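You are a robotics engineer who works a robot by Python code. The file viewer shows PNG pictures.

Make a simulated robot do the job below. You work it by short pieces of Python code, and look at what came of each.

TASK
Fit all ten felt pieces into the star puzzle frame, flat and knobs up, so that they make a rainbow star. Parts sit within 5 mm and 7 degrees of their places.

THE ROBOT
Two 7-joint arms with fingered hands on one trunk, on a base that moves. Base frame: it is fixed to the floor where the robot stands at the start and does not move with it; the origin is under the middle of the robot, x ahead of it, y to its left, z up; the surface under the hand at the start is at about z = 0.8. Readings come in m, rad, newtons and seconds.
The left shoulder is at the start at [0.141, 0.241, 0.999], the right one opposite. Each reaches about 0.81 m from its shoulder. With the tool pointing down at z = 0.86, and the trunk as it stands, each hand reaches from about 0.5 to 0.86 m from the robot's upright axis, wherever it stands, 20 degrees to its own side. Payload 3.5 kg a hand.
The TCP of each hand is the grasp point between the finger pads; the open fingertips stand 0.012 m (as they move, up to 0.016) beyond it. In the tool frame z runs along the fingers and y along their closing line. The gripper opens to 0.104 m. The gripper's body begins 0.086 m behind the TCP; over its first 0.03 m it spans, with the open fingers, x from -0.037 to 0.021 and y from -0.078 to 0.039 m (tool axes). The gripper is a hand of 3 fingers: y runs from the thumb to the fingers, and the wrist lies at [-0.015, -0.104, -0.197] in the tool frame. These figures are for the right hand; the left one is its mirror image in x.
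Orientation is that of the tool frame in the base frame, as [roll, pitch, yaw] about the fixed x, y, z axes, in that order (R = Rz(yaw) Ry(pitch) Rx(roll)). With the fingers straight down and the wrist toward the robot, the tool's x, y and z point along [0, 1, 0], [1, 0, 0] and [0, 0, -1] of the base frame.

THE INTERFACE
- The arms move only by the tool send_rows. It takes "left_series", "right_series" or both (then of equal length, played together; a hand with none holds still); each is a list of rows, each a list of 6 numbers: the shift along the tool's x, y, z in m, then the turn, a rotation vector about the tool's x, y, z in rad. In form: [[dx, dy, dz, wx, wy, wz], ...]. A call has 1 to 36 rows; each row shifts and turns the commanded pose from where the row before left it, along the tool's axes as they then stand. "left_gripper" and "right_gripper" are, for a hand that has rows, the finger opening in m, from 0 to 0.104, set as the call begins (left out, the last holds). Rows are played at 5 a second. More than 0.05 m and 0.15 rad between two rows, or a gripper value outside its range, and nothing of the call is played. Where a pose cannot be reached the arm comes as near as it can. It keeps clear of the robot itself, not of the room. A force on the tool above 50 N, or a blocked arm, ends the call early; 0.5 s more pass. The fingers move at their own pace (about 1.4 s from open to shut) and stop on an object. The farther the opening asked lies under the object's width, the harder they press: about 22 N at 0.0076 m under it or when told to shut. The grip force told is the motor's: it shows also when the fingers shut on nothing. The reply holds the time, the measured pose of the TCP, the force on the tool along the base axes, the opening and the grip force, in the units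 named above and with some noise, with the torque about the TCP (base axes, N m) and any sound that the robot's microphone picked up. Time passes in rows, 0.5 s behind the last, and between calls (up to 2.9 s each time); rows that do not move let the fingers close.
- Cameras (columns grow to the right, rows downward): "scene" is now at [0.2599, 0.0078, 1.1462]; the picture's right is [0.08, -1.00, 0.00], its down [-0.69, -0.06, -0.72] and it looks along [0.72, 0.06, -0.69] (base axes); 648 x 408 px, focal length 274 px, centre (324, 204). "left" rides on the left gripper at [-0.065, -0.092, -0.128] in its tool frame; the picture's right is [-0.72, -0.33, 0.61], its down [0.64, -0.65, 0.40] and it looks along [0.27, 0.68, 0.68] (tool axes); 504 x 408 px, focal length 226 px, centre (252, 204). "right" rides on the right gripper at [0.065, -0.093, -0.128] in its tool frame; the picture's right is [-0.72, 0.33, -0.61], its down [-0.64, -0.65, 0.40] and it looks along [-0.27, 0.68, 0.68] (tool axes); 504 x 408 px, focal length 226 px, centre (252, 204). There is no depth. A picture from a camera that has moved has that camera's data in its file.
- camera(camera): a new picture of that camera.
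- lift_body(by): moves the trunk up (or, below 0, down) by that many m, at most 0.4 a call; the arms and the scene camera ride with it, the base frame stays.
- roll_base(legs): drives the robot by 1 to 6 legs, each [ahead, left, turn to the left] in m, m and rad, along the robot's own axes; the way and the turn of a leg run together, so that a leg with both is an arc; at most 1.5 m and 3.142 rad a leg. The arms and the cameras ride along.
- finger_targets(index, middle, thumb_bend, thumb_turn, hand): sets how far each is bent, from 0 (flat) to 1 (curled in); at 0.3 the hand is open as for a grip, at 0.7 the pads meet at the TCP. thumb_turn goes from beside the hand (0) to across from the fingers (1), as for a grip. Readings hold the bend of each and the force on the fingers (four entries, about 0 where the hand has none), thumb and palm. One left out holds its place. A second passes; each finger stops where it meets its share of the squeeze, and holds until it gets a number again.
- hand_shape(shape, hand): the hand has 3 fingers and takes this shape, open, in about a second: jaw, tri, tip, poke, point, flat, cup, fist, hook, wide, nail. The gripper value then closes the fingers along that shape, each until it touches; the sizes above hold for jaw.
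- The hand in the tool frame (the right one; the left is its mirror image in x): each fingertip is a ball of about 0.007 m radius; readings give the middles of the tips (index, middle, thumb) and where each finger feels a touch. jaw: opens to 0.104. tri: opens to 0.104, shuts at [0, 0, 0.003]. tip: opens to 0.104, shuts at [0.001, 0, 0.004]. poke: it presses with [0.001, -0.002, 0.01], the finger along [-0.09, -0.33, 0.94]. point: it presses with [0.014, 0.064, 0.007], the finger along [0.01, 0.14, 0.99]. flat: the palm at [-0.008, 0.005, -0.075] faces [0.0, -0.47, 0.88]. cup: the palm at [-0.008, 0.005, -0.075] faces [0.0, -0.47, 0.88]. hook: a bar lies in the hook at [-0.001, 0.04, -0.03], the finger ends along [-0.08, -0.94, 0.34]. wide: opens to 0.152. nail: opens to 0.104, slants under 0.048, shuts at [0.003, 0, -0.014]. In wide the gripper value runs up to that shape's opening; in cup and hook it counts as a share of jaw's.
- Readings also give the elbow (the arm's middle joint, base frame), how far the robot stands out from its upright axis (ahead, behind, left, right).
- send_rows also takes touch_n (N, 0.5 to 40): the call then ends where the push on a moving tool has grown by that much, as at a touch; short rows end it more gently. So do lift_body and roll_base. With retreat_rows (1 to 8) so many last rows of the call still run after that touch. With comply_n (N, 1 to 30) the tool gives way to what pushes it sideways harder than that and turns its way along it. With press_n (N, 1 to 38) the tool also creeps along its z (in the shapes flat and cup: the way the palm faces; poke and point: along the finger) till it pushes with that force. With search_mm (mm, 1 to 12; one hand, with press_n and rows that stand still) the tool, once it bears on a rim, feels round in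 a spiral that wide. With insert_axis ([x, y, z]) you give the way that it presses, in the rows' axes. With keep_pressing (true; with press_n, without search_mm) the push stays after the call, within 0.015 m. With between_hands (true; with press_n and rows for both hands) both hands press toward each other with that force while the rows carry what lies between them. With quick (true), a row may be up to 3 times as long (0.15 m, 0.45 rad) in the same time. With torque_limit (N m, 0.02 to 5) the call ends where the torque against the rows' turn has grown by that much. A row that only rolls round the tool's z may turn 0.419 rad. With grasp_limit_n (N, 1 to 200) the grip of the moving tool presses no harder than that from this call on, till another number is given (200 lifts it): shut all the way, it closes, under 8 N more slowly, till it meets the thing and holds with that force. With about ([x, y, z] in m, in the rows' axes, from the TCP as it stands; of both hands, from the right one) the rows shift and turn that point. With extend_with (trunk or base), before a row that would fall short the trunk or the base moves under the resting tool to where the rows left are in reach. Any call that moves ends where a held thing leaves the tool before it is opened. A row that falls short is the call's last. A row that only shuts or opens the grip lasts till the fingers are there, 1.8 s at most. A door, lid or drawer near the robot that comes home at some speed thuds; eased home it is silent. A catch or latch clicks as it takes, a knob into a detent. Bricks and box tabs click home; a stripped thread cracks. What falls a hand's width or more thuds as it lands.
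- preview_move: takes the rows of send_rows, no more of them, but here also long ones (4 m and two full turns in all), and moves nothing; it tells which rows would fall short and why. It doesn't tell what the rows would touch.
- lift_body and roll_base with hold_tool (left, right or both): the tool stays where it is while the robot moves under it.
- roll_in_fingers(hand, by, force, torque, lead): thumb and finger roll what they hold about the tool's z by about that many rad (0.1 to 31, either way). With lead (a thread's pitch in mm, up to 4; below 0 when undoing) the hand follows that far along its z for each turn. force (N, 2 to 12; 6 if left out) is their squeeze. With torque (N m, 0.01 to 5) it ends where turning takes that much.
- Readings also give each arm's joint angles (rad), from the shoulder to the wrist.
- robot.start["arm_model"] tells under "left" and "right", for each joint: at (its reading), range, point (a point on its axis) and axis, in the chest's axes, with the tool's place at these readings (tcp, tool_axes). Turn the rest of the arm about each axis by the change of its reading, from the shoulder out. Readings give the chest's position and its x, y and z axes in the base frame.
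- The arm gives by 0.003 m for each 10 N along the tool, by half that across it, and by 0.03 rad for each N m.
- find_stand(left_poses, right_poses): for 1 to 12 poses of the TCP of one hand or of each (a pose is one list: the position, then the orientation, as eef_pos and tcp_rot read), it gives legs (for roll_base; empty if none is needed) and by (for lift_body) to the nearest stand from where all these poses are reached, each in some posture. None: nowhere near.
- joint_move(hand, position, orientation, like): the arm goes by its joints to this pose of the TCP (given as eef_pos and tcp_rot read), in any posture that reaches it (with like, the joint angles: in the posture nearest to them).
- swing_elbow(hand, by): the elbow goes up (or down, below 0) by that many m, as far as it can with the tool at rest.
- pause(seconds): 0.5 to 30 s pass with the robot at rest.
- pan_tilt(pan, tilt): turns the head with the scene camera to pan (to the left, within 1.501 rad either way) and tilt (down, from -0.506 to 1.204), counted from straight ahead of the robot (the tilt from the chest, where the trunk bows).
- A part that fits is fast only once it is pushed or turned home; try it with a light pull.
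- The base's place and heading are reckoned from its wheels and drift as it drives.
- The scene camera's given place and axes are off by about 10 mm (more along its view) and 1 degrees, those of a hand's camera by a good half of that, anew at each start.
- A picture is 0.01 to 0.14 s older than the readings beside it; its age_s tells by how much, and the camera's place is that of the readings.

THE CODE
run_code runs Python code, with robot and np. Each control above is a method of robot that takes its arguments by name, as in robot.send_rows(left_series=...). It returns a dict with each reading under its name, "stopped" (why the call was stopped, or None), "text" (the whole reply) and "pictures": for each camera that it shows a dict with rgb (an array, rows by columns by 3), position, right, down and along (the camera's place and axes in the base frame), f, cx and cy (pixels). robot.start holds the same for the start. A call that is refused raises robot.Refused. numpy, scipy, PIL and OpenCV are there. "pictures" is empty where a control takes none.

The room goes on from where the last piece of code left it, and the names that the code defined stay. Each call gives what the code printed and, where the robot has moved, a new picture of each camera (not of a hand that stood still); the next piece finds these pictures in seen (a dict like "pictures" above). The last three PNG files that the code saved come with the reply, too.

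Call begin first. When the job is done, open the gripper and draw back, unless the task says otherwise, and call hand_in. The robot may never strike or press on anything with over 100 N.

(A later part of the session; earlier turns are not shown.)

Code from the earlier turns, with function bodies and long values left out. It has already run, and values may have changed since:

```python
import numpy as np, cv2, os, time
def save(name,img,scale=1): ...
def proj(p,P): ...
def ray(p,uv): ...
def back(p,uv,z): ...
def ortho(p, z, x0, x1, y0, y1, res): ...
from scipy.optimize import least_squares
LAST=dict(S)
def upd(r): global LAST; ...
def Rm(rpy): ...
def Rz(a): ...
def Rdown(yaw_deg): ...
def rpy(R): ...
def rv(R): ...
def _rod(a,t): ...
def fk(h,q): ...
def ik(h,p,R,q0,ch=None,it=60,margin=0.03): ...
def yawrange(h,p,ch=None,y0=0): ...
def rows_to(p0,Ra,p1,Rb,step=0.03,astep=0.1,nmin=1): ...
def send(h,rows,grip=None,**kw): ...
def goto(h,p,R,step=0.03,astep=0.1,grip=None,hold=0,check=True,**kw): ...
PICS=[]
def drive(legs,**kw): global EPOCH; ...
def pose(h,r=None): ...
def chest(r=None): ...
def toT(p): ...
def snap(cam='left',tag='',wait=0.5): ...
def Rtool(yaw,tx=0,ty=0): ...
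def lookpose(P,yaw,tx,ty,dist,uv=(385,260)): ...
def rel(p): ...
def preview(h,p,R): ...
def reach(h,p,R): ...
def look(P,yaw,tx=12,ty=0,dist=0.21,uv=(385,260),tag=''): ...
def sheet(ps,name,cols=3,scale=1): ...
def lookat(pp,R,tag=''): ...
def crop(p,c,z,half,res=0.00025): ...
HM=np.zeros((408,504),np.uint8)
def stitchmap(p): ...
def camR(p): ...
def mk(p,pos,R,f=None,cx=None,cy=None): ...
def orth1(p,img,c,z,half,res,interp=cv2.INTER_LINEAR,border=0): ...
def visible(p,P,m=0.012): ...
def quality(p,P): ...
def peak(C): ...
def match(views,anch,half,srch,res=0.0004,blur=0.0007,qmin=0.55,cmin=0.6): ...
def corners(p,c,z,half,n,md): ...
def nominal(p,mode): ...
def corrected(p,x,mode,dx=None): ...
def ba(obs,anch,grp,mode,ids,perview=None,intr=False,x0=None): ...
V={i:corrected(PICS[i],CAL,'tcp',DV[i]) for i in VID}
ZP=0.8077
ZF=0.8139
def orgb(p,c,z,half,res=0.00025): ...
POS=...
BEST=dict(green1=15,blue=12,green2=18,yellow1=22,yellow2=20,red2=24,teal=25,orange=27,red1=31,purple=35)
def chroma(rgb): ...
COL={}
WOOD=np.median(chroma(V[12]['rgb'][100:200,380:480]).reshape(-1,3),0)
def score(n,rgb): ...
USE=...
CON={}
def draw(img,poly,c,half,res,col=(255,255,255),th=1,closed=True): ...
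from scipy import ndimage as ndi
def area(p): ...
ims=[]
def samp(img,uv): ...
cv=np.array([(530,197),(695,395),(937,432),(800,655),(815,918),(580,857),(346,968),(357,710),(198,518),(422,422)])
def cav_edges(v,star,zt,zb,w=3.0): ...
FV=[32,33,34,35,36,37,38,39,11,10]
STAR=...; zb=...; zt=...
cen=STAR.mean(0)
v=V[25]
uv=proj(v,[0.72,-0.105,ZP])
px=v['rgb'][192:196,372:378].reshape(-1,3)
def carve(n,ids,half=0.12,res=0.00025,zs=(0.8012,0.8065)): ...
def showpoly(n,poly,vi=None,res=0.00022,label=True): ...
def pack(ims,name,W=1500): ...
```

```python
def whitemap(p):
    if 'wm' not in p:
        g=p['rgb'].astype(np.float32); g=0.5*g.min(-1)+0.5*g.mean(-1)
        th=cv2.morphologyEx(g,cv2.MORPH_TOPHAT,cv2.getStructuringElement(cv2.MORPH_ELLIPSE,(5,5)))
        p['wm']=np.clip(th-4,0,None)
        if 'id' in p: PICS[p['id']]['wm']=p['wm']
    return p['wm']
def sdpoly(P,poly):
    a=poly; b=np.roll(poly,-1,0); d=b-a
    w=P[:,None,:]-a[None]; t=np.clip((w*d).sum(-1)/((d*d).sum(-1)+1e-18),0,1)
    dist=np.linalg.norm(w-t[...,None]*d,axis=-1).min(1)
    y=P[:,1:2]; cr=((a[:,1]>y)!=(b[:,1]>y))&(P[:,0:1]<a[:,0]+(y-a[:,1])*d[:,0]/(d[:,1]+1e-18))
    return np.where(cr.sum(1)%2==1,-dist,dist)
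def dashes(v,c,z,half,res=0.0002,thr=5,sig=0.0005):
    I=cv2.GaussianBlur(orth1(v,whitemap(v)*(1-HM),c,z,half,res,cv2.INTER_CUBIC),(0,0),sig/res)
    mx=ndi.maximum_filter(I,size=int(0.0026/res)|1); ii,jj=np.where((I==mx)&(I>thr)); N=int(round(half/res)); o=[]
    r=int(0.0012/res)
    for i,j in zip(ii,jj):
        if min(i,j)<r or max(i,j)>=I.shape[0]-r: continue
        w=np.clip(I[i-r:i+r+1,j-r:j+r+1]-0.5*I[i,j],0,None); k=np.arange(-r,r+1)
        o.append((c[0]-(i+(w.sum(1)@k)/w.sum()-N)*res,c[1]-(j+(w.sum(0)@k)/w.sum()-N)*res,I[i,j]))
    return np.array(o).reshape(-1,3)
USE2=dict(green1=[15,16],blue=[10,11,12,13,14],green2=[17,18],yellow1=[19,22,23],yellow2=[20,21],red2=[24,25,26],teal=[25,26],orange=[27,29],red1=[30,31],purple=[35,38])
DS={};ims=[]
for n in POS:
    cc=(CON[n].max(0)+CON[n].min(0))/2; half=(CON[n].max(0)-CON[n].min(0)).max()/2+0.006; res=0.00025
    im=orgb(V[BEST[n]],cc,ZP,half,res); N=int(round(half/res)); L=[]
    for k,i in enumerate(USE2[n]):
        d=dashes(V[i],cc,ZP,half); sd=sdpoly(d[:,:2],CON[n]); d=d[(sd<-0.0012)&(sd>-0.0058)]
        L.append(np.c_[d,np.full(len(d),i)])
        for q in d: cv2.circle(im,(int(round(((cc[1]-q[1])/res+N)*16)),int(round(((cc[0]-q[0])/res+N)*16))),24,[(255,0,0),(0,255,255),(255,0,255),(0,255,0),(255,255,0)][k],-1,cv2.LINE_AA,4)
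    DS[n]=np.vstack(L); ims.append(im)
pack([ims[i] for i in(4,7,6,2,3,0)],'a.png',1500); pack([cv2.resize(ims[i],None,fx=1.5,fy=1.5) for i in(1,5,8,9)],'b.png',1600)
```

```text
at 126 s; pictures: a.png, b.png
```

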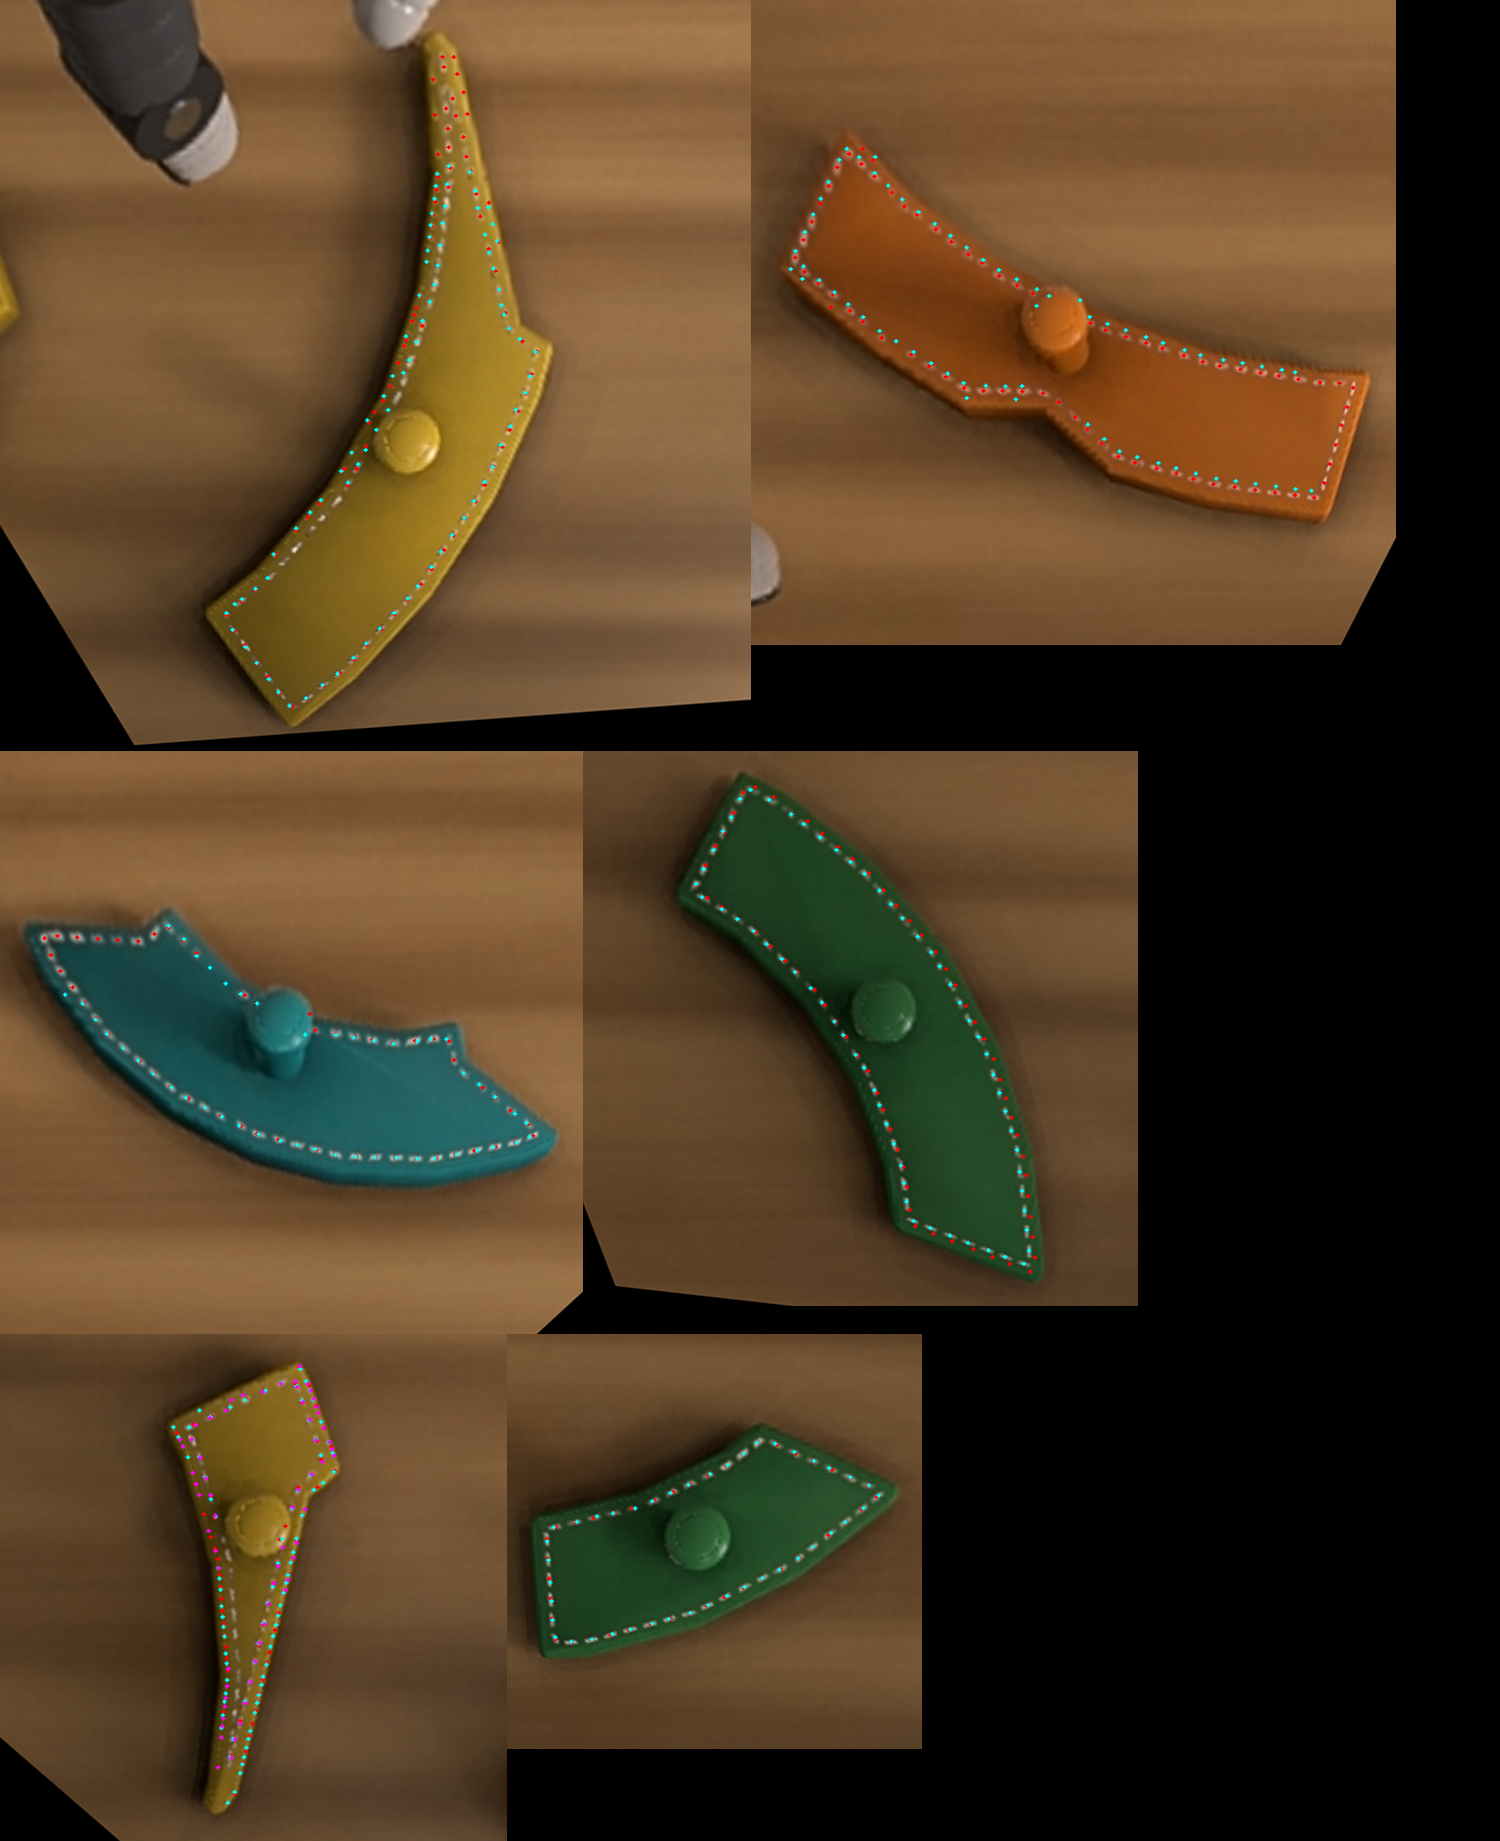

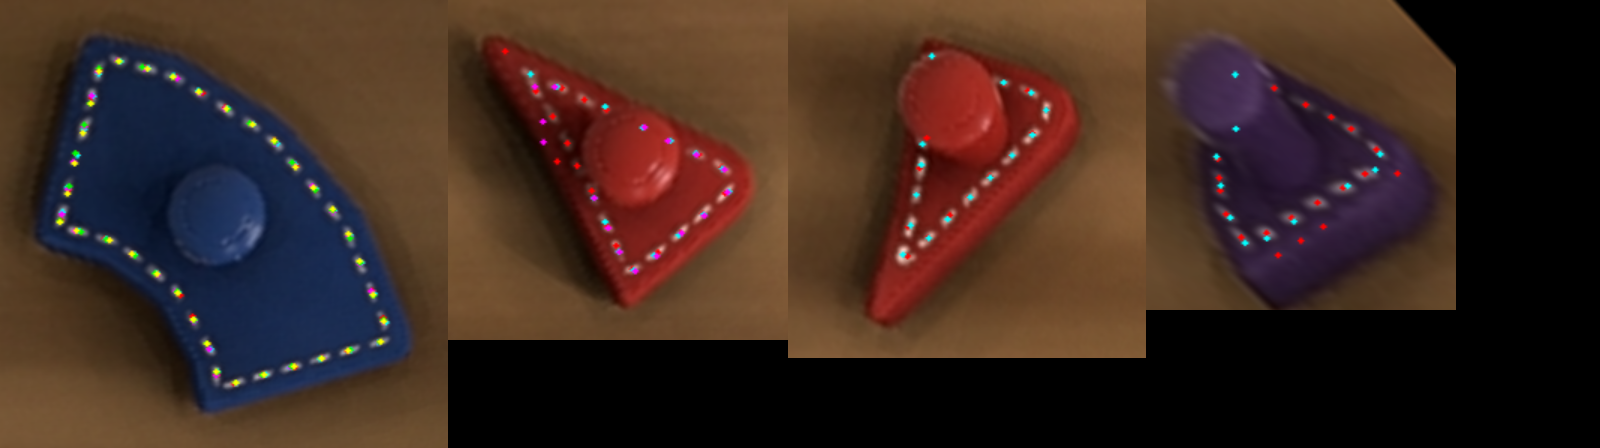

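```python
def whitemap_b(p):
    if 'bm' not in p:
        g=p['rgb'].astype(np.float32)[...,2]
        th=cv2.morphologyEx(g,cv2.MORPH_TOPHAT,cv2.getStructuringElement(cv2.MORPH_ELLIPSE,(5,5)))
        p['bm']=np.clip(th-4,0,None)
    return p['bm']
def dashes2(v,c,z,half,mp,res=0.0002,thr=5,sig=0.0005):
    q=dict(v); q['wm']=mp; return dashes(q,c,z,half,res,thr,sig)
ims=[]
for n in('yellow1','yellow2'):
    cc=(CON[n].max(0)+CON[n].min(0))/2; half=(CON[n].max(0)-CON[n].min(0)).max()/2+0.006; res=0.00025
    im=orgb(V[BEST[n]],cc,ZP,half,res); N=int(round(half/res)); L=[]
    for k,i in enumerate(USE2[n]):
        d=dashes2(V[i],cc,ZP,half,whitemap_b(V[i]),thr=9); sd=sdpoly(d[:,:2],CON[n]); d=d[(sd<-0.0015)&(sd>-0.0075)]
        L.append(np.c_[d,np.full(len(d),i)])
        for q in d: cv2.circle(im,(int(round(((cc[1]-q[1])/res+N)*16)),int(round(((cc[0]-q[0])/res+N)*16))),24,[(255,0,0),(0,255,255),(255,0,255),(0,255,0),(255,255,0)][k],-1,cv2.LINE_AA,4)
    DS[n]=np.vstack(L); ims.append(im)
pack(ims,'a.png',1400)
BAND=dict(purple=0,blue=1,teal=2,green1=3,green2=3,yellow1=4,yellow2=4,orange=5,red1=6,red2=6)
def R2(a): return np.array([[np.cos(a),-np.sin(a)],[np.sin(a),np.cos(a)]])
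PT={n:DS[n][np.isin(DS[n][:,3],{'orange':[27],'green2':[18],'blue':[12]}.get(n,USE2[n]))][:,:2] for n in POS}
C0={n:PT[n].mean(0) for n in POS}
# sdf grid of star
gx=np.arange(0.44,0.80,0.001); gy=np.arange(0.42,0.78,0.001)
GX,GY=np.meshgrid(gx,gy,indexing='ij'); SDG=sdpoly(np.c_[GX.ravel(),GY.ravel()],STAR).reshape(GX.shape)
def sdstar(P): return ndi.map_coordinates(SDG,[(P[:,0]-0.44)/0.001,(P[:,1]-0.42)/0.001],order=1,mode='nearest')
def sdreg(P,C,rad,b,ew,ei):
    r=np.linalg.norm(P-C,axis=1); s=sdstar(P)+ew
    if b>0: s=np.maximum(s,rad[b-1]-r+ei)
    if b<6: s=np.maximum(s,r-rad[b]+ei)
    return s
t=time.time(); SOL={}
for tip in(1,3,5,7,9):
    ax=(cen-STAR[tip]); ax/=np.linalg.norm(ax); a0=np.arctan2(ax[1],ax[0])
    C=STAR[tip]+ax*0.004; rad=0.036*np.arange(1,7); X={}
    for n in POS:
        b=BAND[n]; best=None; Q=(PT[n]-C0[n])[::max(1,len(PT[n])//40)]
        for da in {0:[0],1:[0],2:[0],3:[-25,25],4:[-35,-12,12,35],5:[0],6:[-20,20]}[b]:
            p0=C+(b+0.5 if b<6 else 6.2)*0.036*np.array([np.cos(a0+np.radians(da)),np.sin(a0+np.radians(da))])
            ths=np.radians(np.arange(0,360,10)); cs=[np.minimum(np.abs(sdreg(Q@R2(th).T+p0,C,rad,b,.004,.004)),0.01).mean() for th in ths]
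            for th in ths[np.argsort(cs)[:3]]:
                s=least_squares(lambda x:sdreg(Q@R2(x[2]).T+x[:2],C,rad,b,.004,.004)*1000,np.r_[p0,th],loss='soft_l1',f_scale=1,x_scale=[1e-3,1e-3,0.02],max_nfev=25)
                if best is None or s.cost<best.cost: best=s
        X[n]=best.x
    names=list(POS)
    def res(x): return np.concatenate([sdreg((PT[n]-C0[n])@R2(x[12+3*k]).T+x[10+3*k:12+3*k],x[:2],x[2:8],BAND[n],x[8],x[9])*1000 for k,n in enumerate(names)])
    s=least_squares(res,np.r_[C,rad,.004,.004,np.concatenate([X[n] for n in names])],loss='cauchy',f_scale=0.5,x_scale=[1e-3]*10+[1e-3,1e-3,0.02]*10,max_nfev=60)
    SOL[tip]=s.x; print(tip,round(s.cost,1),np.median(np.abs(s.fun)).round(3),(s.x[:10]*1000).round(1))
print(time.time()-t)
ims=[]
CC=dict(purple=(170,80,220),blue=(60,100,255),teal=(0,200,200),green1=(0,200,0),green2=(120,255,120),yellow1=(255,255,0),yellow2=(200,200,100),orange=(255,140,0),red1=(255,0,0),red2=(255,110,110))
for tip,x in SOL.items():
    im=np.zeros((481,481,3),np.uint8); draw(im,STAR,cen,0.15,0.000625)
    for k,n in enumerate(names): draw(im,(CON[n]-C0[n])@R2(x[12+3*k]).T+x[10+3*k:12+3*k],cen,0.15,0.000625,CC[n])
    cv2.putText(im,str(tip),(5,20),0,0.7,(255,255,255)); ims.append(im)
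sheet(ims,'b.png',3)
```

```text
1 184.8 0.392 [642.7 713.9  28.   66.1 104.4 142.6 181.1 223.   -1.    4.5]
3 99.2 0.202 [502.  661.1  28.6  66.2 104.1 142.  180.  217.7   5.    4.3]
5 124.5 0.297 [515.  508.4  33.3  68.9 105.  141.1 177.2 212.9   5.4   3.4]
7 132.3 0.317 [655.7 473.9  34.9  69.9 105.1 140.3 175.6 210.5   6.6   3. ]
9 109.5 0.244 [738.6 604.2  29.2  66.2 103.6 141.1 178.7 215.9   4.6   4.1]
9.58241319656372
at 126 s; pictures: a.png, b.png
```

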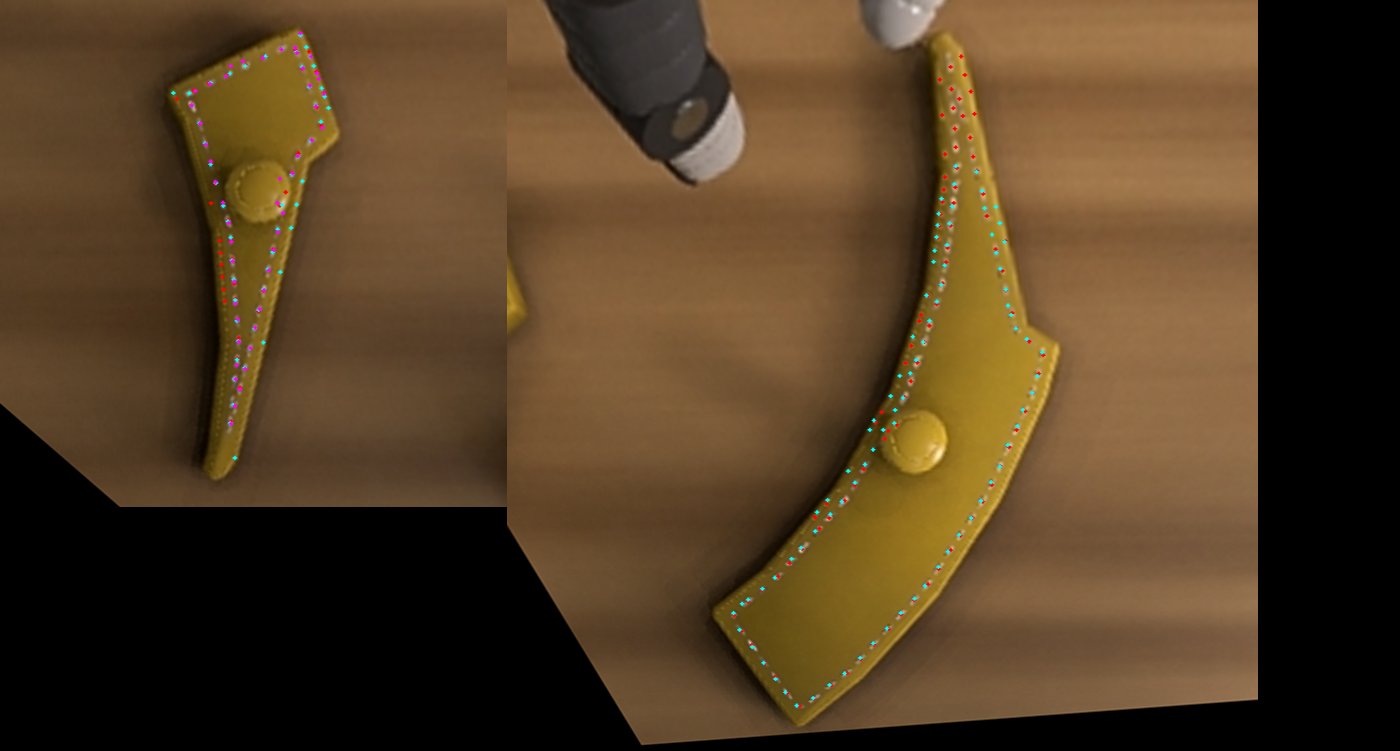

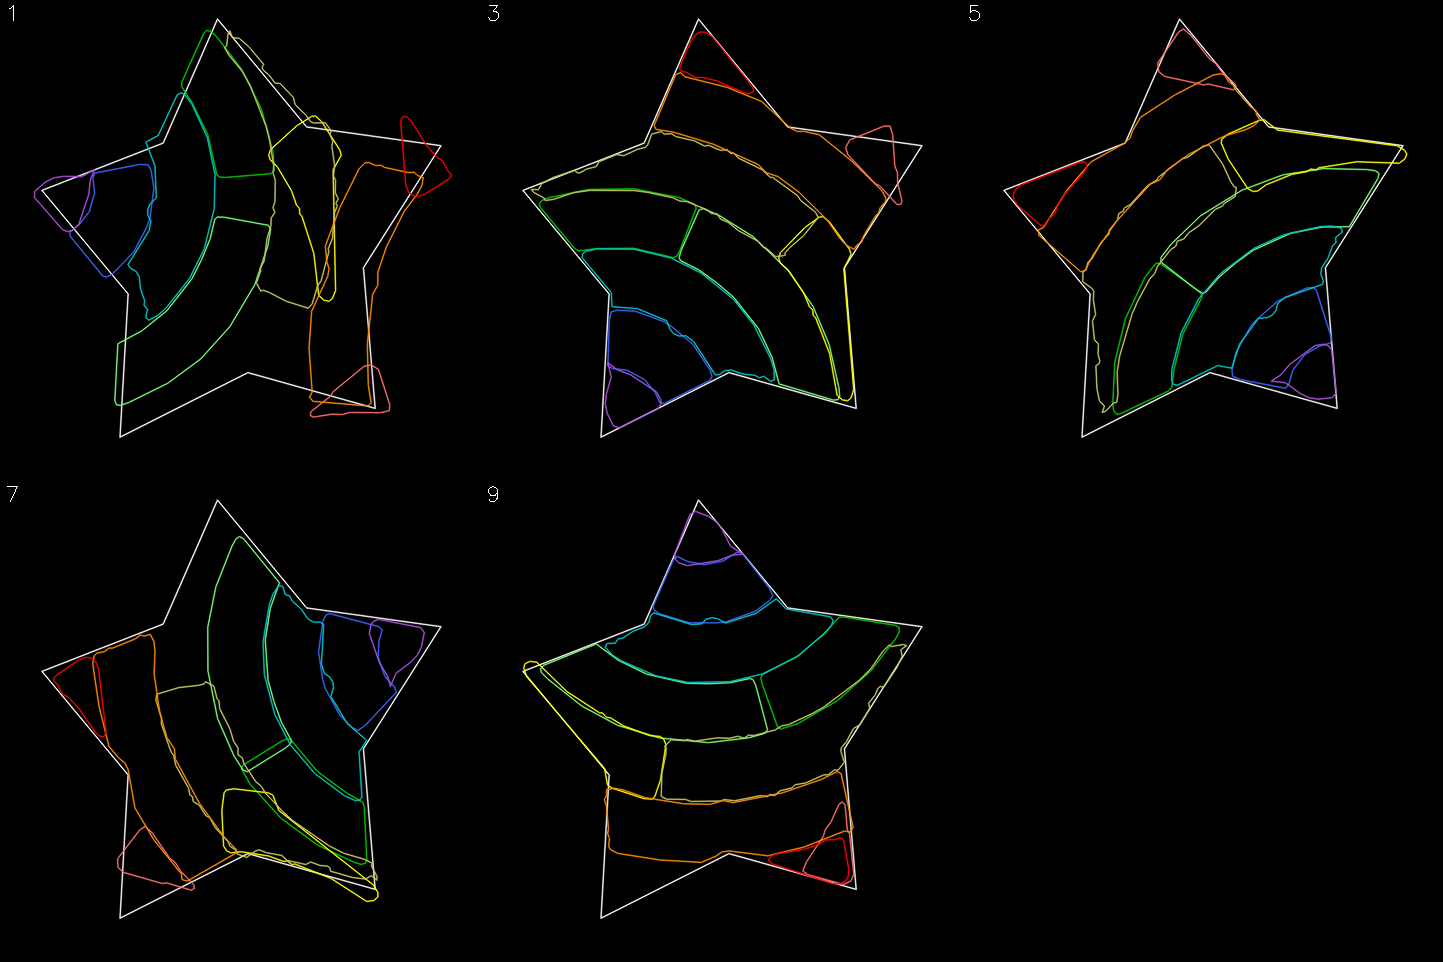

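```python
PT['yellow1']=DS['yellow1'][DS['yellow1'][:,3]==23][:,:2]
x3=SOL[3].copy()
def unpackX(x): return {n:x[10+3*k:13+3*k].copy() for k,n in enumerate(names)}
X3=unpackX(x3)
def fit1(n,p0,C,rad,ew,ei):
    Q=PT[n]-C0[n]; out=[]
    for th in np.radians(np.arange(0,360,20)):
        s=least_squares(lambda x:sdreg(Q@R2(x[2]).T+x[:2],C,rad,BAND[n],ew,ei)*1000,np.r_[p0,th],loss='soft_l1',f_scale=0.5,x_scale=[1e-3,1e-3,0.02],max_nfev=40)
        out.append((round(s.cost,2),s.x))
    out.sort(key=lambda a:a[0]); return out
for n,tip in[('red1',9),('red2',9),('red1',7),('red2',7),('purple',3)]:
    p0=STAR[tip]+(cen-STAR[tip])/np.linalg.norm(cen-STAR[tip])*0.027
    o=fit1(n,p0,x3[:2],x3[2:8],0.005,0.0043); seen_=[]
    for c_,x in o:
        a=round(np.degrees(x[2])%360)
        if all(abs(a-b)>8 for _,b in seen_): seen_.append((c_,a))
    print(n,tip,seen_[:4])
    if (n,tip) in[('red1',9),('red2',7),('purple',3)]: X3[n]=o[0][1]
def sdfull(P,n,g):
    s=sdreg(P,g[:2],g[2:8],BAND[n],g[8],g[9])
    if n[:-1] in('green','yellow'):
        a,o=g[10:12] if n[0]=='g' else g[12:14]
        l=(P-g[:2])@np.array([-np.sin(a),np.cos(a)])-o
        s=np.maximum(s,(-l if n in('green1','yellow2') else l)+g[9])
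    return s
def place(n,x,P): return (P-C0[n])@R2(x[2]).T+x[:2]
def joint(g,X):
    def res(x): return np.concatenate([sdfull(place(n,x[14+3*k:17+3*k],PT[n]),n,x[:14])*1000 for k,n in enumerate(names)])
    x=np.r_[g,np.concatenate([X[n] for n in names])]
    for fs,loss in[(1.5,'soft_l1'),(0.5,'cauchy')]:
        s=least_squares(res,x,loss=loss,f_scale=fs,x_scale=[1e-3]*10+[.02,1e-3]*2+[1e-3,1e-3,0.02]*10,max_nfev=80); x=s.x
    return x[:14],{n:x[14+3*k:17+3*k] for k,n in enumerate(names)},s
def cutang(n,X,C,side):
    d=place(n,X[n],PT[n])-C; a=np.arctan2(d[:,1],d[:,0]); return a.max()+0.03 if side else a.min()-0.03
g3=np.r_[x3[:10],cutang('green2',X3,x3[:2],1),0,cutang('yellow1',X3,x3[:2],1),0]
SOL2={}; ims=[]
for tip in(3,1,5,7,9):
    da=np.arctan2(*(STAR[tip]-cen)[::-1])-np.arctan2(*(STAR[3]-cen)[::-1])
    g=g3.copy(); g[:2]=cen+R2(da)@(g3[:2]-cen); g[10]+=da; g[12]+=da
    X={n:np.r_[cen+R2(da)@(X3[n][:2]-cen),X3[n][2]+da] for n in names}
    g,X,s=joint(g,X); SOL2[tip]=(g,X)
    print(tip,round(s.cost,1),np.median(np.abs(s.fun)).round(3),(g*1000).round(1))
    print('   ',{n:float(np.percentile(np.abs(sdfull(place(n,X[n],PT[n]),n,g)*1000),80).round(2)) for n in names})
    im=np.zeros((481,481,3),np.uint8); draw(im,STAR,cen,0.15,0.000625)
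    for k,n in enumerate(names): draw(im,place(n,X[n],CON[n]),cen,0.15,0.000625,CC[n])
    cv2.putText(im,str(tip),(5,20),0,0.7,(255,255,255)); ims.append(im)
sheet(ims,'b.png',3)
```

```text
red1 9 [(np.float64(1.31), 84), (np.float64(24.37), 218), (np.float64(25.54), 297), (np.float64(28.14), 307)]
red2 9 [(np.float64(17.42), 191), (np.float64(55.09), 322), (np.float64(74.02), 68)]
red1 7 [(np.float64(5.65), 269), (np.float64(18.4), 130), (np.float64(19.63), 140), (np.float64(22.05), 20)]
red2 7 [(np.float64(4.57), 18), (np.float64(51.19), 241), (np.float64(54.9), 254), (np.float64(55.8), 134)]
purple 3 [(np.float64(8.46), 235), (np.float64(11.96), 114), (np.float64(12.39), 354), (np.float64(33.34), 170)]
3 40.8 0.155 [ 5.020e+02  6.610e+02  2.820e+01  6.600e+01  1.040e+02  1.419e+02
  1.801e+02  2.179e+02  5.000e+00  4.400e+00 -3.794e+02 -5.000e-01
 -7.970e+02 -8.000e-01]
    {'green1': 0.25, 'blue': 0.23, 'green2': 0.21, 'yellow1': 0.56, 'yellow2': 2.5, 'red2': 0.3, 'teal': 0.29, 'orange': 0.24, 'red1': 0.28, 'purple': 1.23}
1 65.3 0.26 [ 6.3890e+02  7.1130e+02  3.8000e+01  7.0000e+01  1.0250e+02  1.3490e+02
  1.6750e+02  2.0000e+02  9.7000e+00  1.6000e+00 -1.5937e+03 -0.0000e+00
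 -2.0436e+03 -1.0000e+00]
    {'green1': 0.34, 'blue': 0.61, 'green2': 0.36, 'yellow1': 3.32, 'yellow2': 1.79, 'red2': 0.62, 'teal': 0.4, 'orange': 0.57, 'red1': 0.65, 'purple': 1.14}
5 71.2 0.235 [ 5.1470e+02  5.1140e+02  3.3800e+01  6.9000e+01  1.0470e+02  1.4040e+02
  1.7620e+02  2.1170e+02  7.2000e+00  3.2000e+00 -5.3478e+03 -3.0000e-01
 -5.8402e+03 -6.0000e-01]
    {'green1': 0.29, 'blue': 0.49, 'green2': 0.25, 'yellow1': 3.01, 'yellow2': 2.26, 'red2': 0.47, 'teal': 0.38, 'orange': 1.74, 'red1': 3.67, 'purple': 3.21}
7 68.0 0.234 [ 6.5160e+02  4.7310e+02  3.5700e+01  7.0600e+01  1.0540e+02  1.4020e+02
  1.7510e+02  2.0940e+02  6.5000e+00  2.8000e+00 -4.1606e+03  2.0000e-01
 -4.5953e+03 -7.0000e-01]
    {'green1': 0.32, 'blue': 1.3, 'green2': 0.28, 'yellow1': 4.04, 'yellow2': 2.44, 'red2': 0.65, 'teal': 0.52, 'orange': 0.4, 'red1': 0.66, 'purple': 3.01}
9 57.8 0.227 [ 7.3690e+02  6.0490e+02  2.7800e+01  6.4900e+01  1.0260e+02  1.4030e+02
  1.7850e+02  2.1620e+02  4.8000e+00  4.3000e+00 -2.7946e+03 -1.8000e+00
 -3.3018e+03  4.0000e-01]
    {'green1': 0.26, 'blue': 0.46, 'green2': 0.31, 'yellow1': 0.66, 'yellow2': 2.44, 'red2': 1.35, 'teal': 0.39, 'orange': 0.8, 'red1': 0.33, 'purple': 1.24}
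at 126 s; pictures: b.png
```

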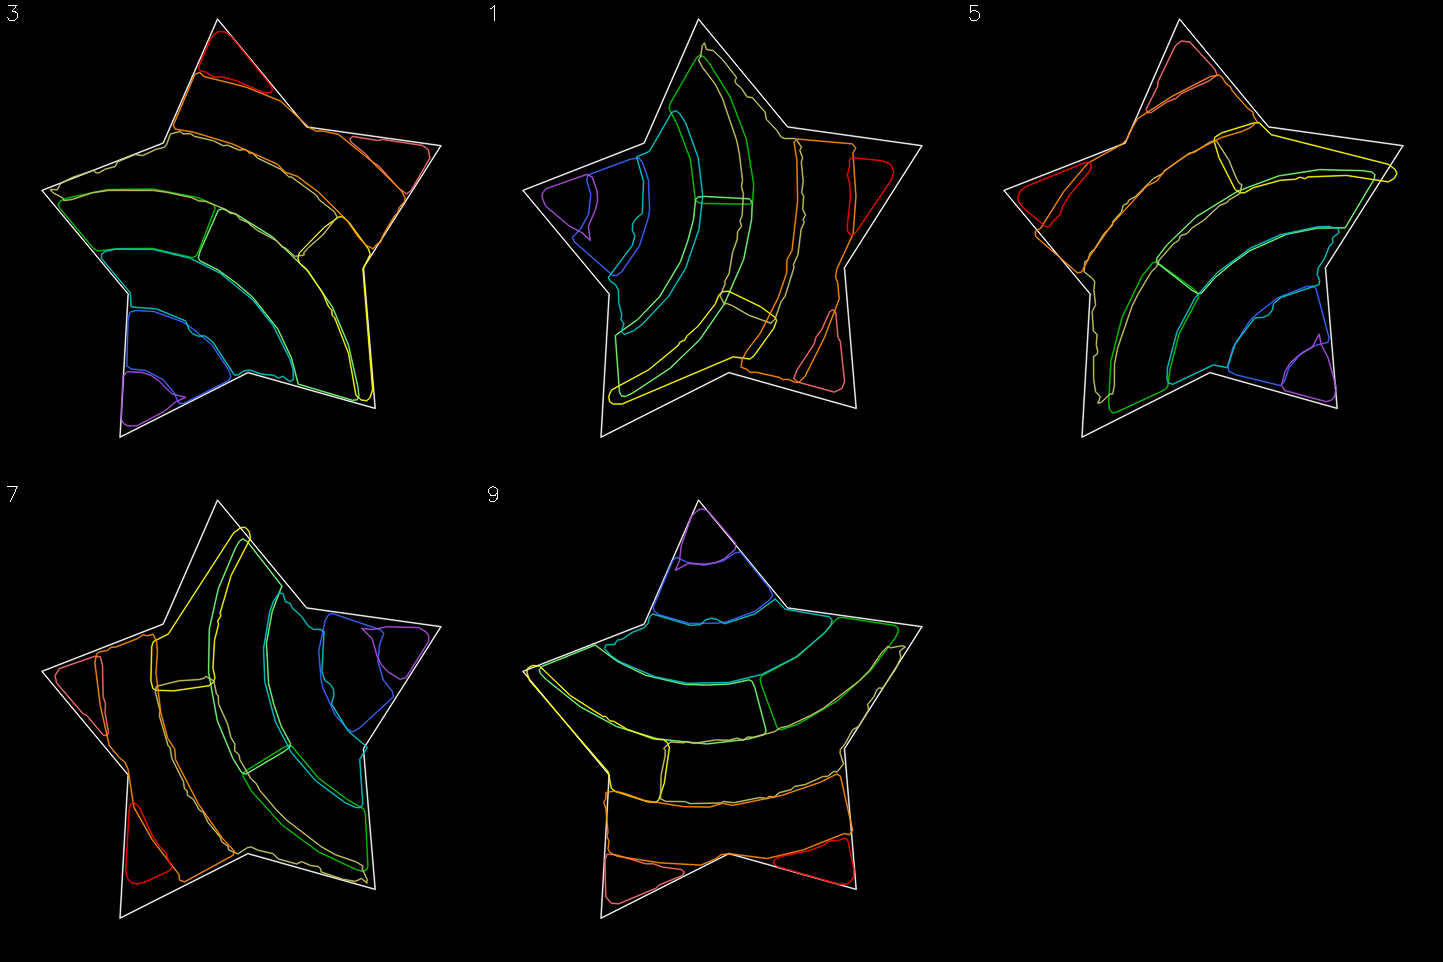

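```python
G,X=SOL2[3]
for n in names: print(n,C0[n].round(3),X[n][:2].round(3),round((np.degrees(X[n][2])+180)%360-180,1))
def unplace(n,x,P): return (P-x[:2])@R2(x[2])+C0[n]
def region(n,g,off):
    res=0.0002; k=np.arange(-0.11,0.11,res); XX,YY=np.meshgrid(X[n][0]+k,X[n][1]+k,indexing='ij')
    s=sdfull(np.c_[XX.ravel(),YY.ravel()],n,g).reshape(XX.shape)
    cs,_=cv2.findContours((s<off).astype(np.uint8),cv2.RETR_EXTERNAL,cv2.CHAIN_APPROX_NONE); N=len(k)/2
    cb=max(cs,key=lambda x:cv2.pointPolygonTest(x,(N,N),True))[:,0].astype(float)
    o=np.c_[X[n][0]+k[0]+cb[:,1]*res,X[n][1]+k[0]+cb[:,0]*res]
    o=ndi.gaussian_filter1d(o,2,axis=0,mode='wrap')[::4]
    return o if area(o)>0 else o[::-1]
def normals(p,k=2):
    t=np.roll(p,-k,0)-np.roll(p,k,0); t/=np.linalg.norm(t,axis=1)[:,None]; return np.c_[t[:,1],-t[:,0]]
def sil_edges(v,n,pts,nrm,zt,zb,w=3.0):
    img=v['rgb'].astype(np.float32); cin=COL[n]/np.linalg.norm(COL[n]); out=[]
    for j,(q,nr) in enumerate(zip(pts,nrm)):
        bottom=nr@(v['position'][:2]-q)>0; P=np.r_[q,zb if bottom else zt]
        if not visible(v,P,0.004): continue
        u0=proj(v,P); ut=proj(v,P+np.r_[-nr[1],nr[0],0]*1e-3)-u0; un=proj(v,P+np.r_[nr,0]*1e-3)-u0
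        ut/=np.linalg.norm(ut); un=un-ut*(un@ut); sc=np.linalg.norm(un); un/=sc
        xs=np.arange(-w,w+.01,0.25)
        pr=samp(img,u0+xs[:,None,None]*un+np.array([-1,0,1])[None,:,None]*ut).mean(1)
        co=pr[-1]; nn=co-cin*(co@cin); f=pr@nn/(co@nn)
        d=np.gradient(ndi.gaussian_filter1d(f,2)); d[:4]=0; k=d.argmax()
        if k<5 or k>len(xs)-3: continue
        dj=(d[k-1]-d[k+1])/(2*(d[k-1]-2*d[k]+d[k+1]))
        out.append((j,bottom,sc,*(u0+(xs[k]+dj*0.25)*un)))
    return np.array(out)
OUT={n:unplace(n,X[n],region(n,G,0.0034)) for n in names}
rowsA=[];b=[]
for n,ids in dict(blue=[10,11,12,13,14,16],green1=[15,16,11],green2=[18,15,14],teal=[25,26]).items():
    for i in ids:
        pts=OUT[n]; nr=normals(pts); e=sil_edges(V[i],n,pts,nr,ZP-0.0005,0.8005)
        j=e[:,0].astype(int); straight=(nr*normals(pts,6)).sum(1)[j]>0.998
        q=back(V[i],e[:,3:5],ZP)[:,:2]; off=sdfull(place(n,X[n],q),n,G)
        r_=ray(V[i],e[:,3:5]); sl=(r_[:,:2]*nr[j]).sum(1)/r_[:,2]   # d(offset)/dz
        for o_,s_,st in zip(off,sl,straight):
            if st: rowsA.append([1,max(s_,0),min(s_,0)]); b.append(o_*1000)
rowsA=np.array(rowsA);b=np.array(b)
s=least_squares(lambda x:rowsA@x-b,[3,5,0],loss='cauchy',f_scale=0.3); print('inset, depth of bottom, depth of top',s.x,np.median(np.abs(s.fun)))
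# knob side views
pack([cv2.resize(PICS[i]['rgb'][y-40:y+40,x-45:x+45],None,fx=6,fy=6,interpolation=cv2.INTER_CUBIC) for i,x,y in[(9,340,42),(10,375,40),(15,315,40),(14,296,52),(28,450,115),(24,459,80)]],'a.png',1620)
```

```text
green1 [0.485 0.319] [0.624 0.657] 153.9
blue [0.599 0.318] [0.539 0.636] 11.1
green2 [0.534 0.176] [0.572 0.567] 5.4
yellow1 [0.494 0.054] [0.582 0.528] 18.2
yellow2 [ 0.487 -0.066] [0.645 0.619] 97.8
red2 [0.703 0.043] [0.661 0.496] 18.0
teal [ 0.747 -0.081] [0.572 0.621] 168.4
orange [0.808 0.187] [0.665 0.559] 173.4
red1 [0.809 0.365] [0.723 0.598] 83.9
purple [0.839 0.704] [0.514 0.657] -124.7
inset, depth of bottom, depth of top [3.98256207 8.01839075 1.339219  ] 0.22379680784739664
at 126 s; pictures: a.png
```

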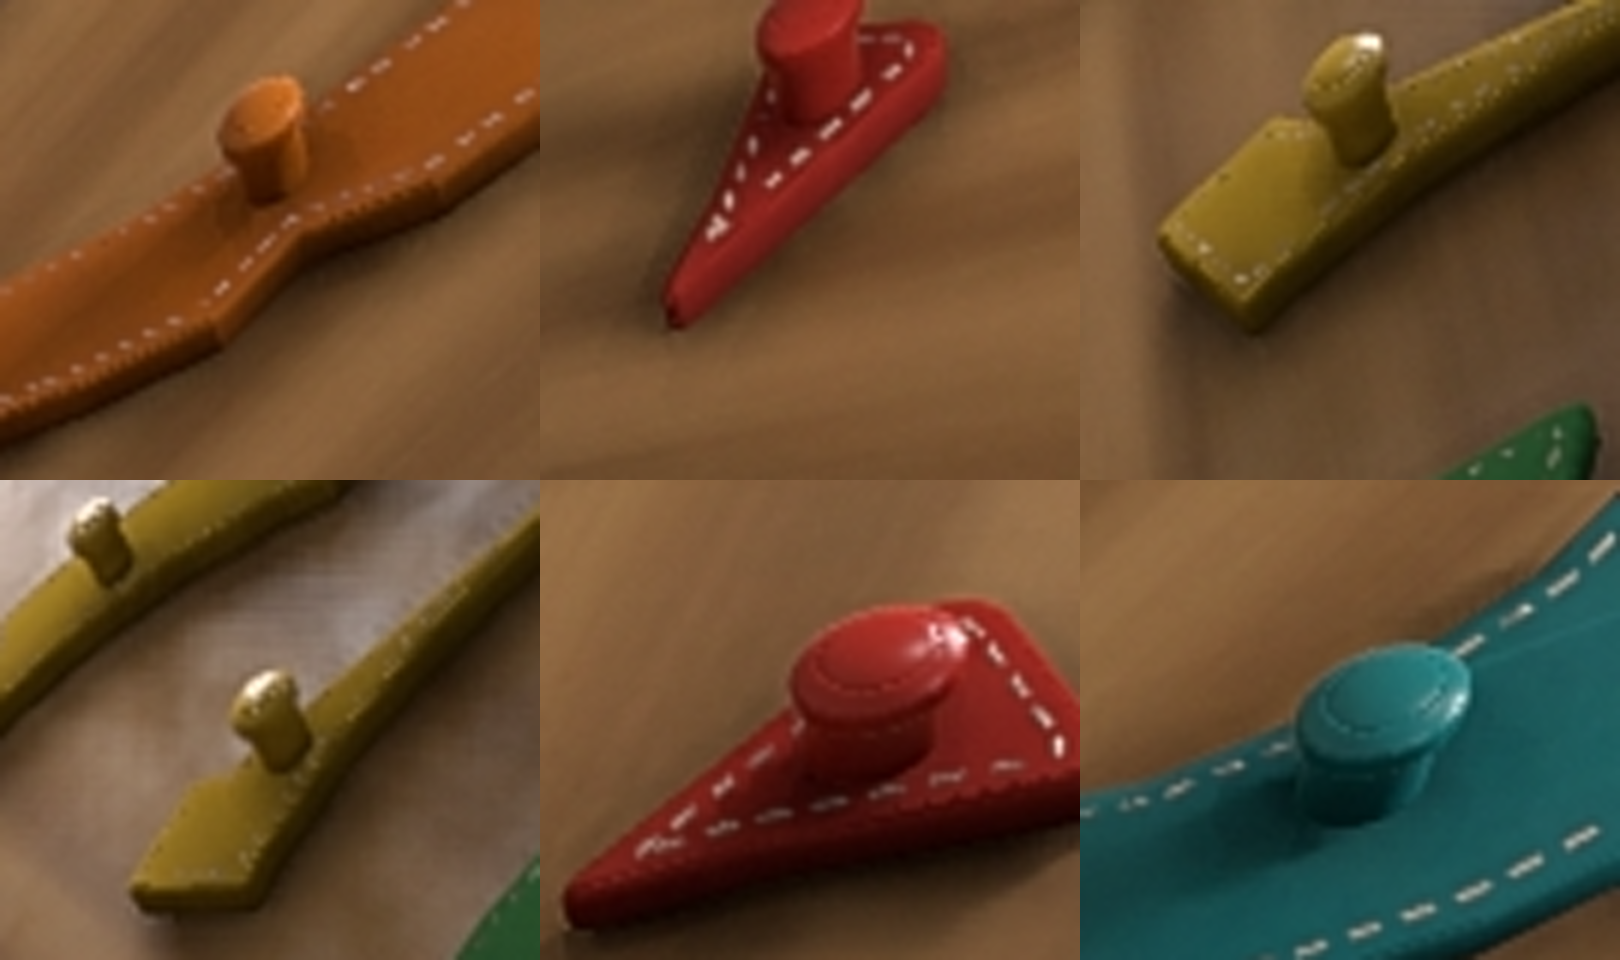

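```python
lookat([0.55,0.42,0.98],Rtool(20,0),'park')
for pp,R in[([0.42,-0.36,1.0],Rtool(80,10)),([0.45,-0.36,1.0],Rtool(60,15)),([0.45,-0.36,1.0],Rtool(50,5))]:
    ok,t=reach('right',np.array(pp),R); print(ok,t[:200])
    if ok:
        goto('right',np.array(pp),R); p=snap('right','base'); break
save('a.png',p['rgb'],2.5); print(p['position'],p['right'],p['down'],p['along'],p['id'])
ims=[ortho(V[i],0.7997,0.7,1.0,0.5,1.05,0.001) for i in(39,31,35,38)]
sheet(ims,'b.png',2)
```

```text
40 park [0.548 0.421 0.98 ] [0.604, 0.24, 0.59, 0.601] elbow [0.23 0.52 1.06]
True every row is in reach
[ 0.34369989 -0.41883462  1.1415    ] [0.78348676 0.29446106 0.5471    ] [ 0.50442974 -0.81556732 -0.2835    ] [ 0.36274999  0.4980898  -0.7876    ] 41
at 133 s; pictures: scene, right, left, a.png, b.png
```

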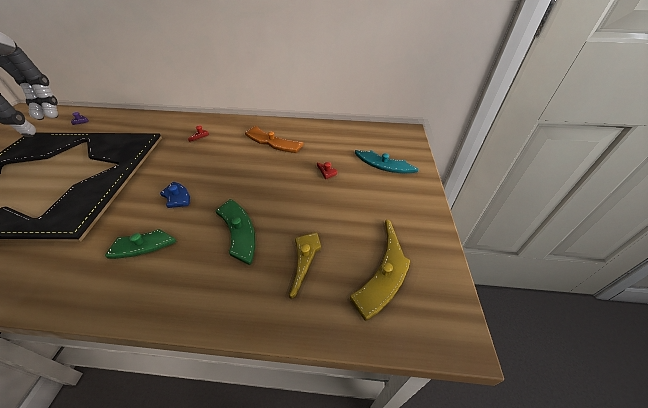

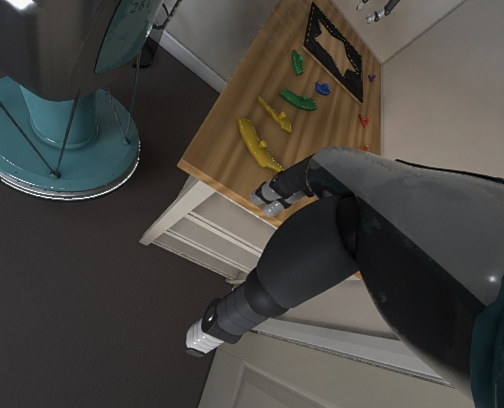

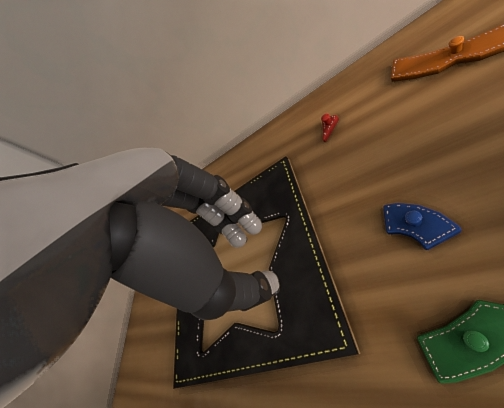

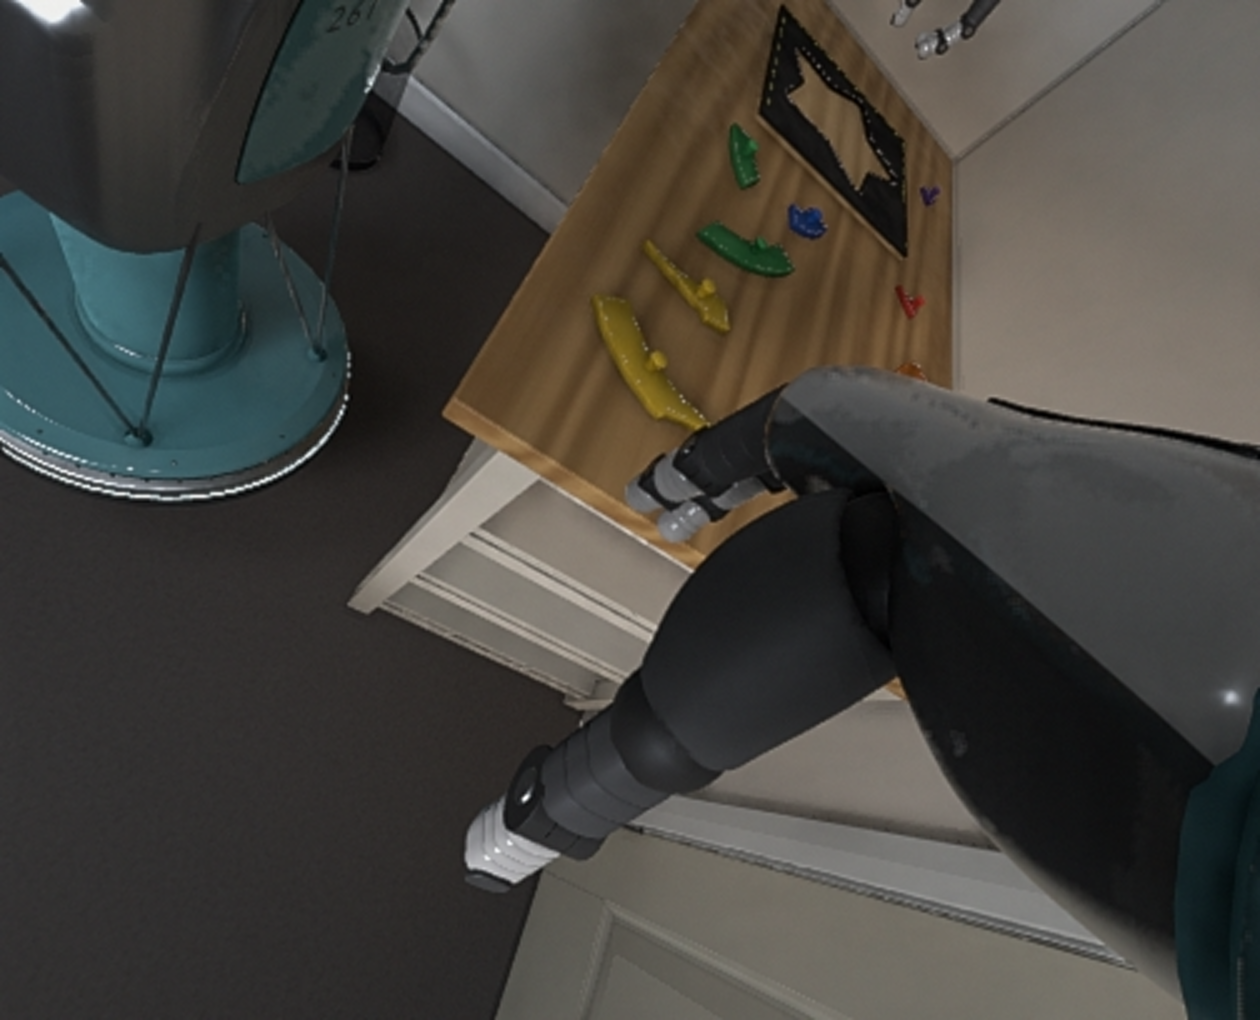

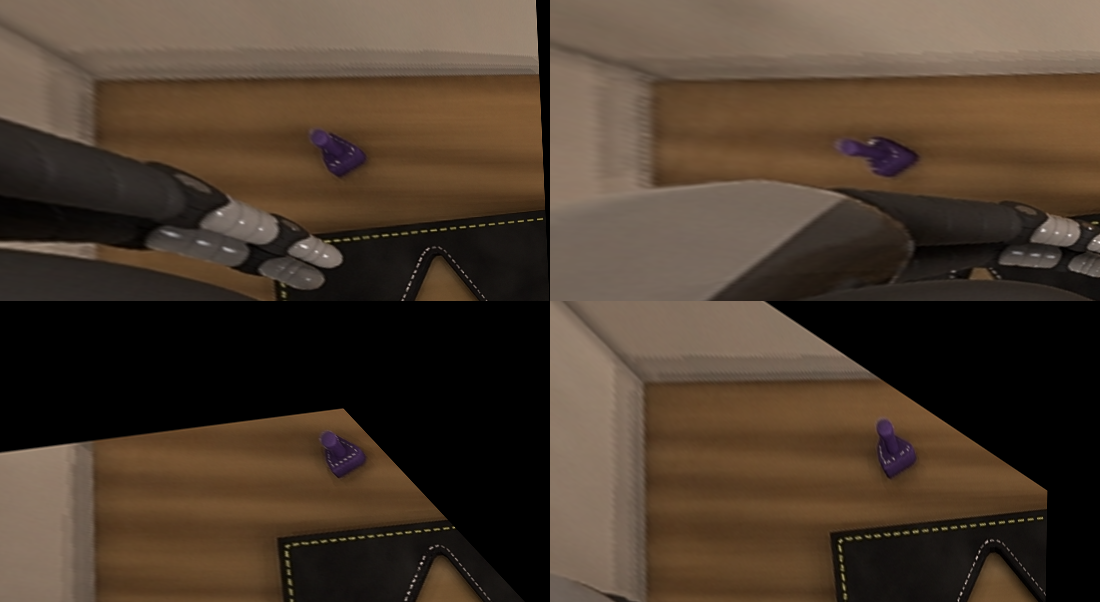

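```python
goto('right',np.array([0.40,-0.40,1.05]),Rdown(0))
print(LAST['stands out'])
def lum(p):
    if 'L' not in p: p['L']=np.log(p['rgb'].astype(np.float32).mean(-1)+5)
    return p['L']
ANG=np.linspace(0,2*np.pi,48,endpoint=False); UC=np.c_[np.cos(ANG),np.sin(ANG),0*ANG]
def ringscore(v,c,r):
    c=np.asarray(c)[...,None,:]
    a=samp(lum(v),proj(v,c+UC*(r-0.0006)).reshape(-1,48,2)); b=samp(lum(v),proj(v,c+UC*(r+0.0006)).reshape(-1,48,2))
    return np.clip(a-b,-0.1,0.25).mean(-1)
K0=dict(green1=(0.485,0.319),blue=(0.601,0.318),green2=(0.537,0.175),yellow1=(0.495,0.054),yellow2=(0.476,-0.066),red2=(0.706,0.043),teal=(0.745,-0.077),orange=(0.806,0.188),red1=(0.812,0.365),purple=(0.839,0.704))
KV=dict(green1=[15,16,11],blue=[10,11,12,13,14,16],green2=[17,18,15,14],yellow1=[19,22,23,18],yellow2=[20,21,22,19],red2=[24,25,26,28],teal=[25,26,24],orange=[27,29,17],red1=[30,31,12],purple=[35,38,39])
k=np.arange(-0.008,0.0081,0.0004); GXk,GYk=np.meshgrid(k,k,indexing='ij')
for n in('blue','green2','red2','yellow2'):
    best=[]
    for h in np.arange(0.012,0.024,0.001):
        for r in(0.007,0.0075,0.008):
            c_=np.c_[K0[n][0]+GXk.ravel(),K0[n][1]+GYk.ravel(),np.full(GXk.size,ZP+h)]
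            sc=sum(ringscore(V[i],c_,r) for i in KV[n]); best.append((sc.max()/len(KV[n]),h,r,*c_[sc.argmax(),:2]))
    print(n,np.round(sorted(best)[-3:],4).tolist())
```

```text
[0.604, 0.24, 0.591, 0.605]
blue [[0.2284, 0.013, 0.0075, 0.5998, 0.3176], [0.237, 0.014, 0.0075, 0.5998, 0.3176], [0.2401, 0.015, 0.0075, 0.5994, 0.3176]]
green2 [[0.1724, 0.013, 0.0075, 0.5342, 0.1754], [0.1838, 0.015, 0.0075, 0.5342, 0.1758], [0.1932, 0.014, 0.0075, 0.5342, 0.1754]]
red2 [[0.1475, 0.015, 0.0075, 0.7032, 0.0426], [0.1493, 0.014, 0.008, 0.704, 0.043], [0.1659, 0.014, 0.0075, 0.7036, 0.0426]]
yellow2 [[0.1925, 0.015, 0.0075, 0.474, -0.0648], [0.1931, 0.014, 0.007, 0.474, -0.0656], [0.1944, 0.014, 0.0075, 0.474, -0.0652]]
at 137 s; pictures: scene, right
```

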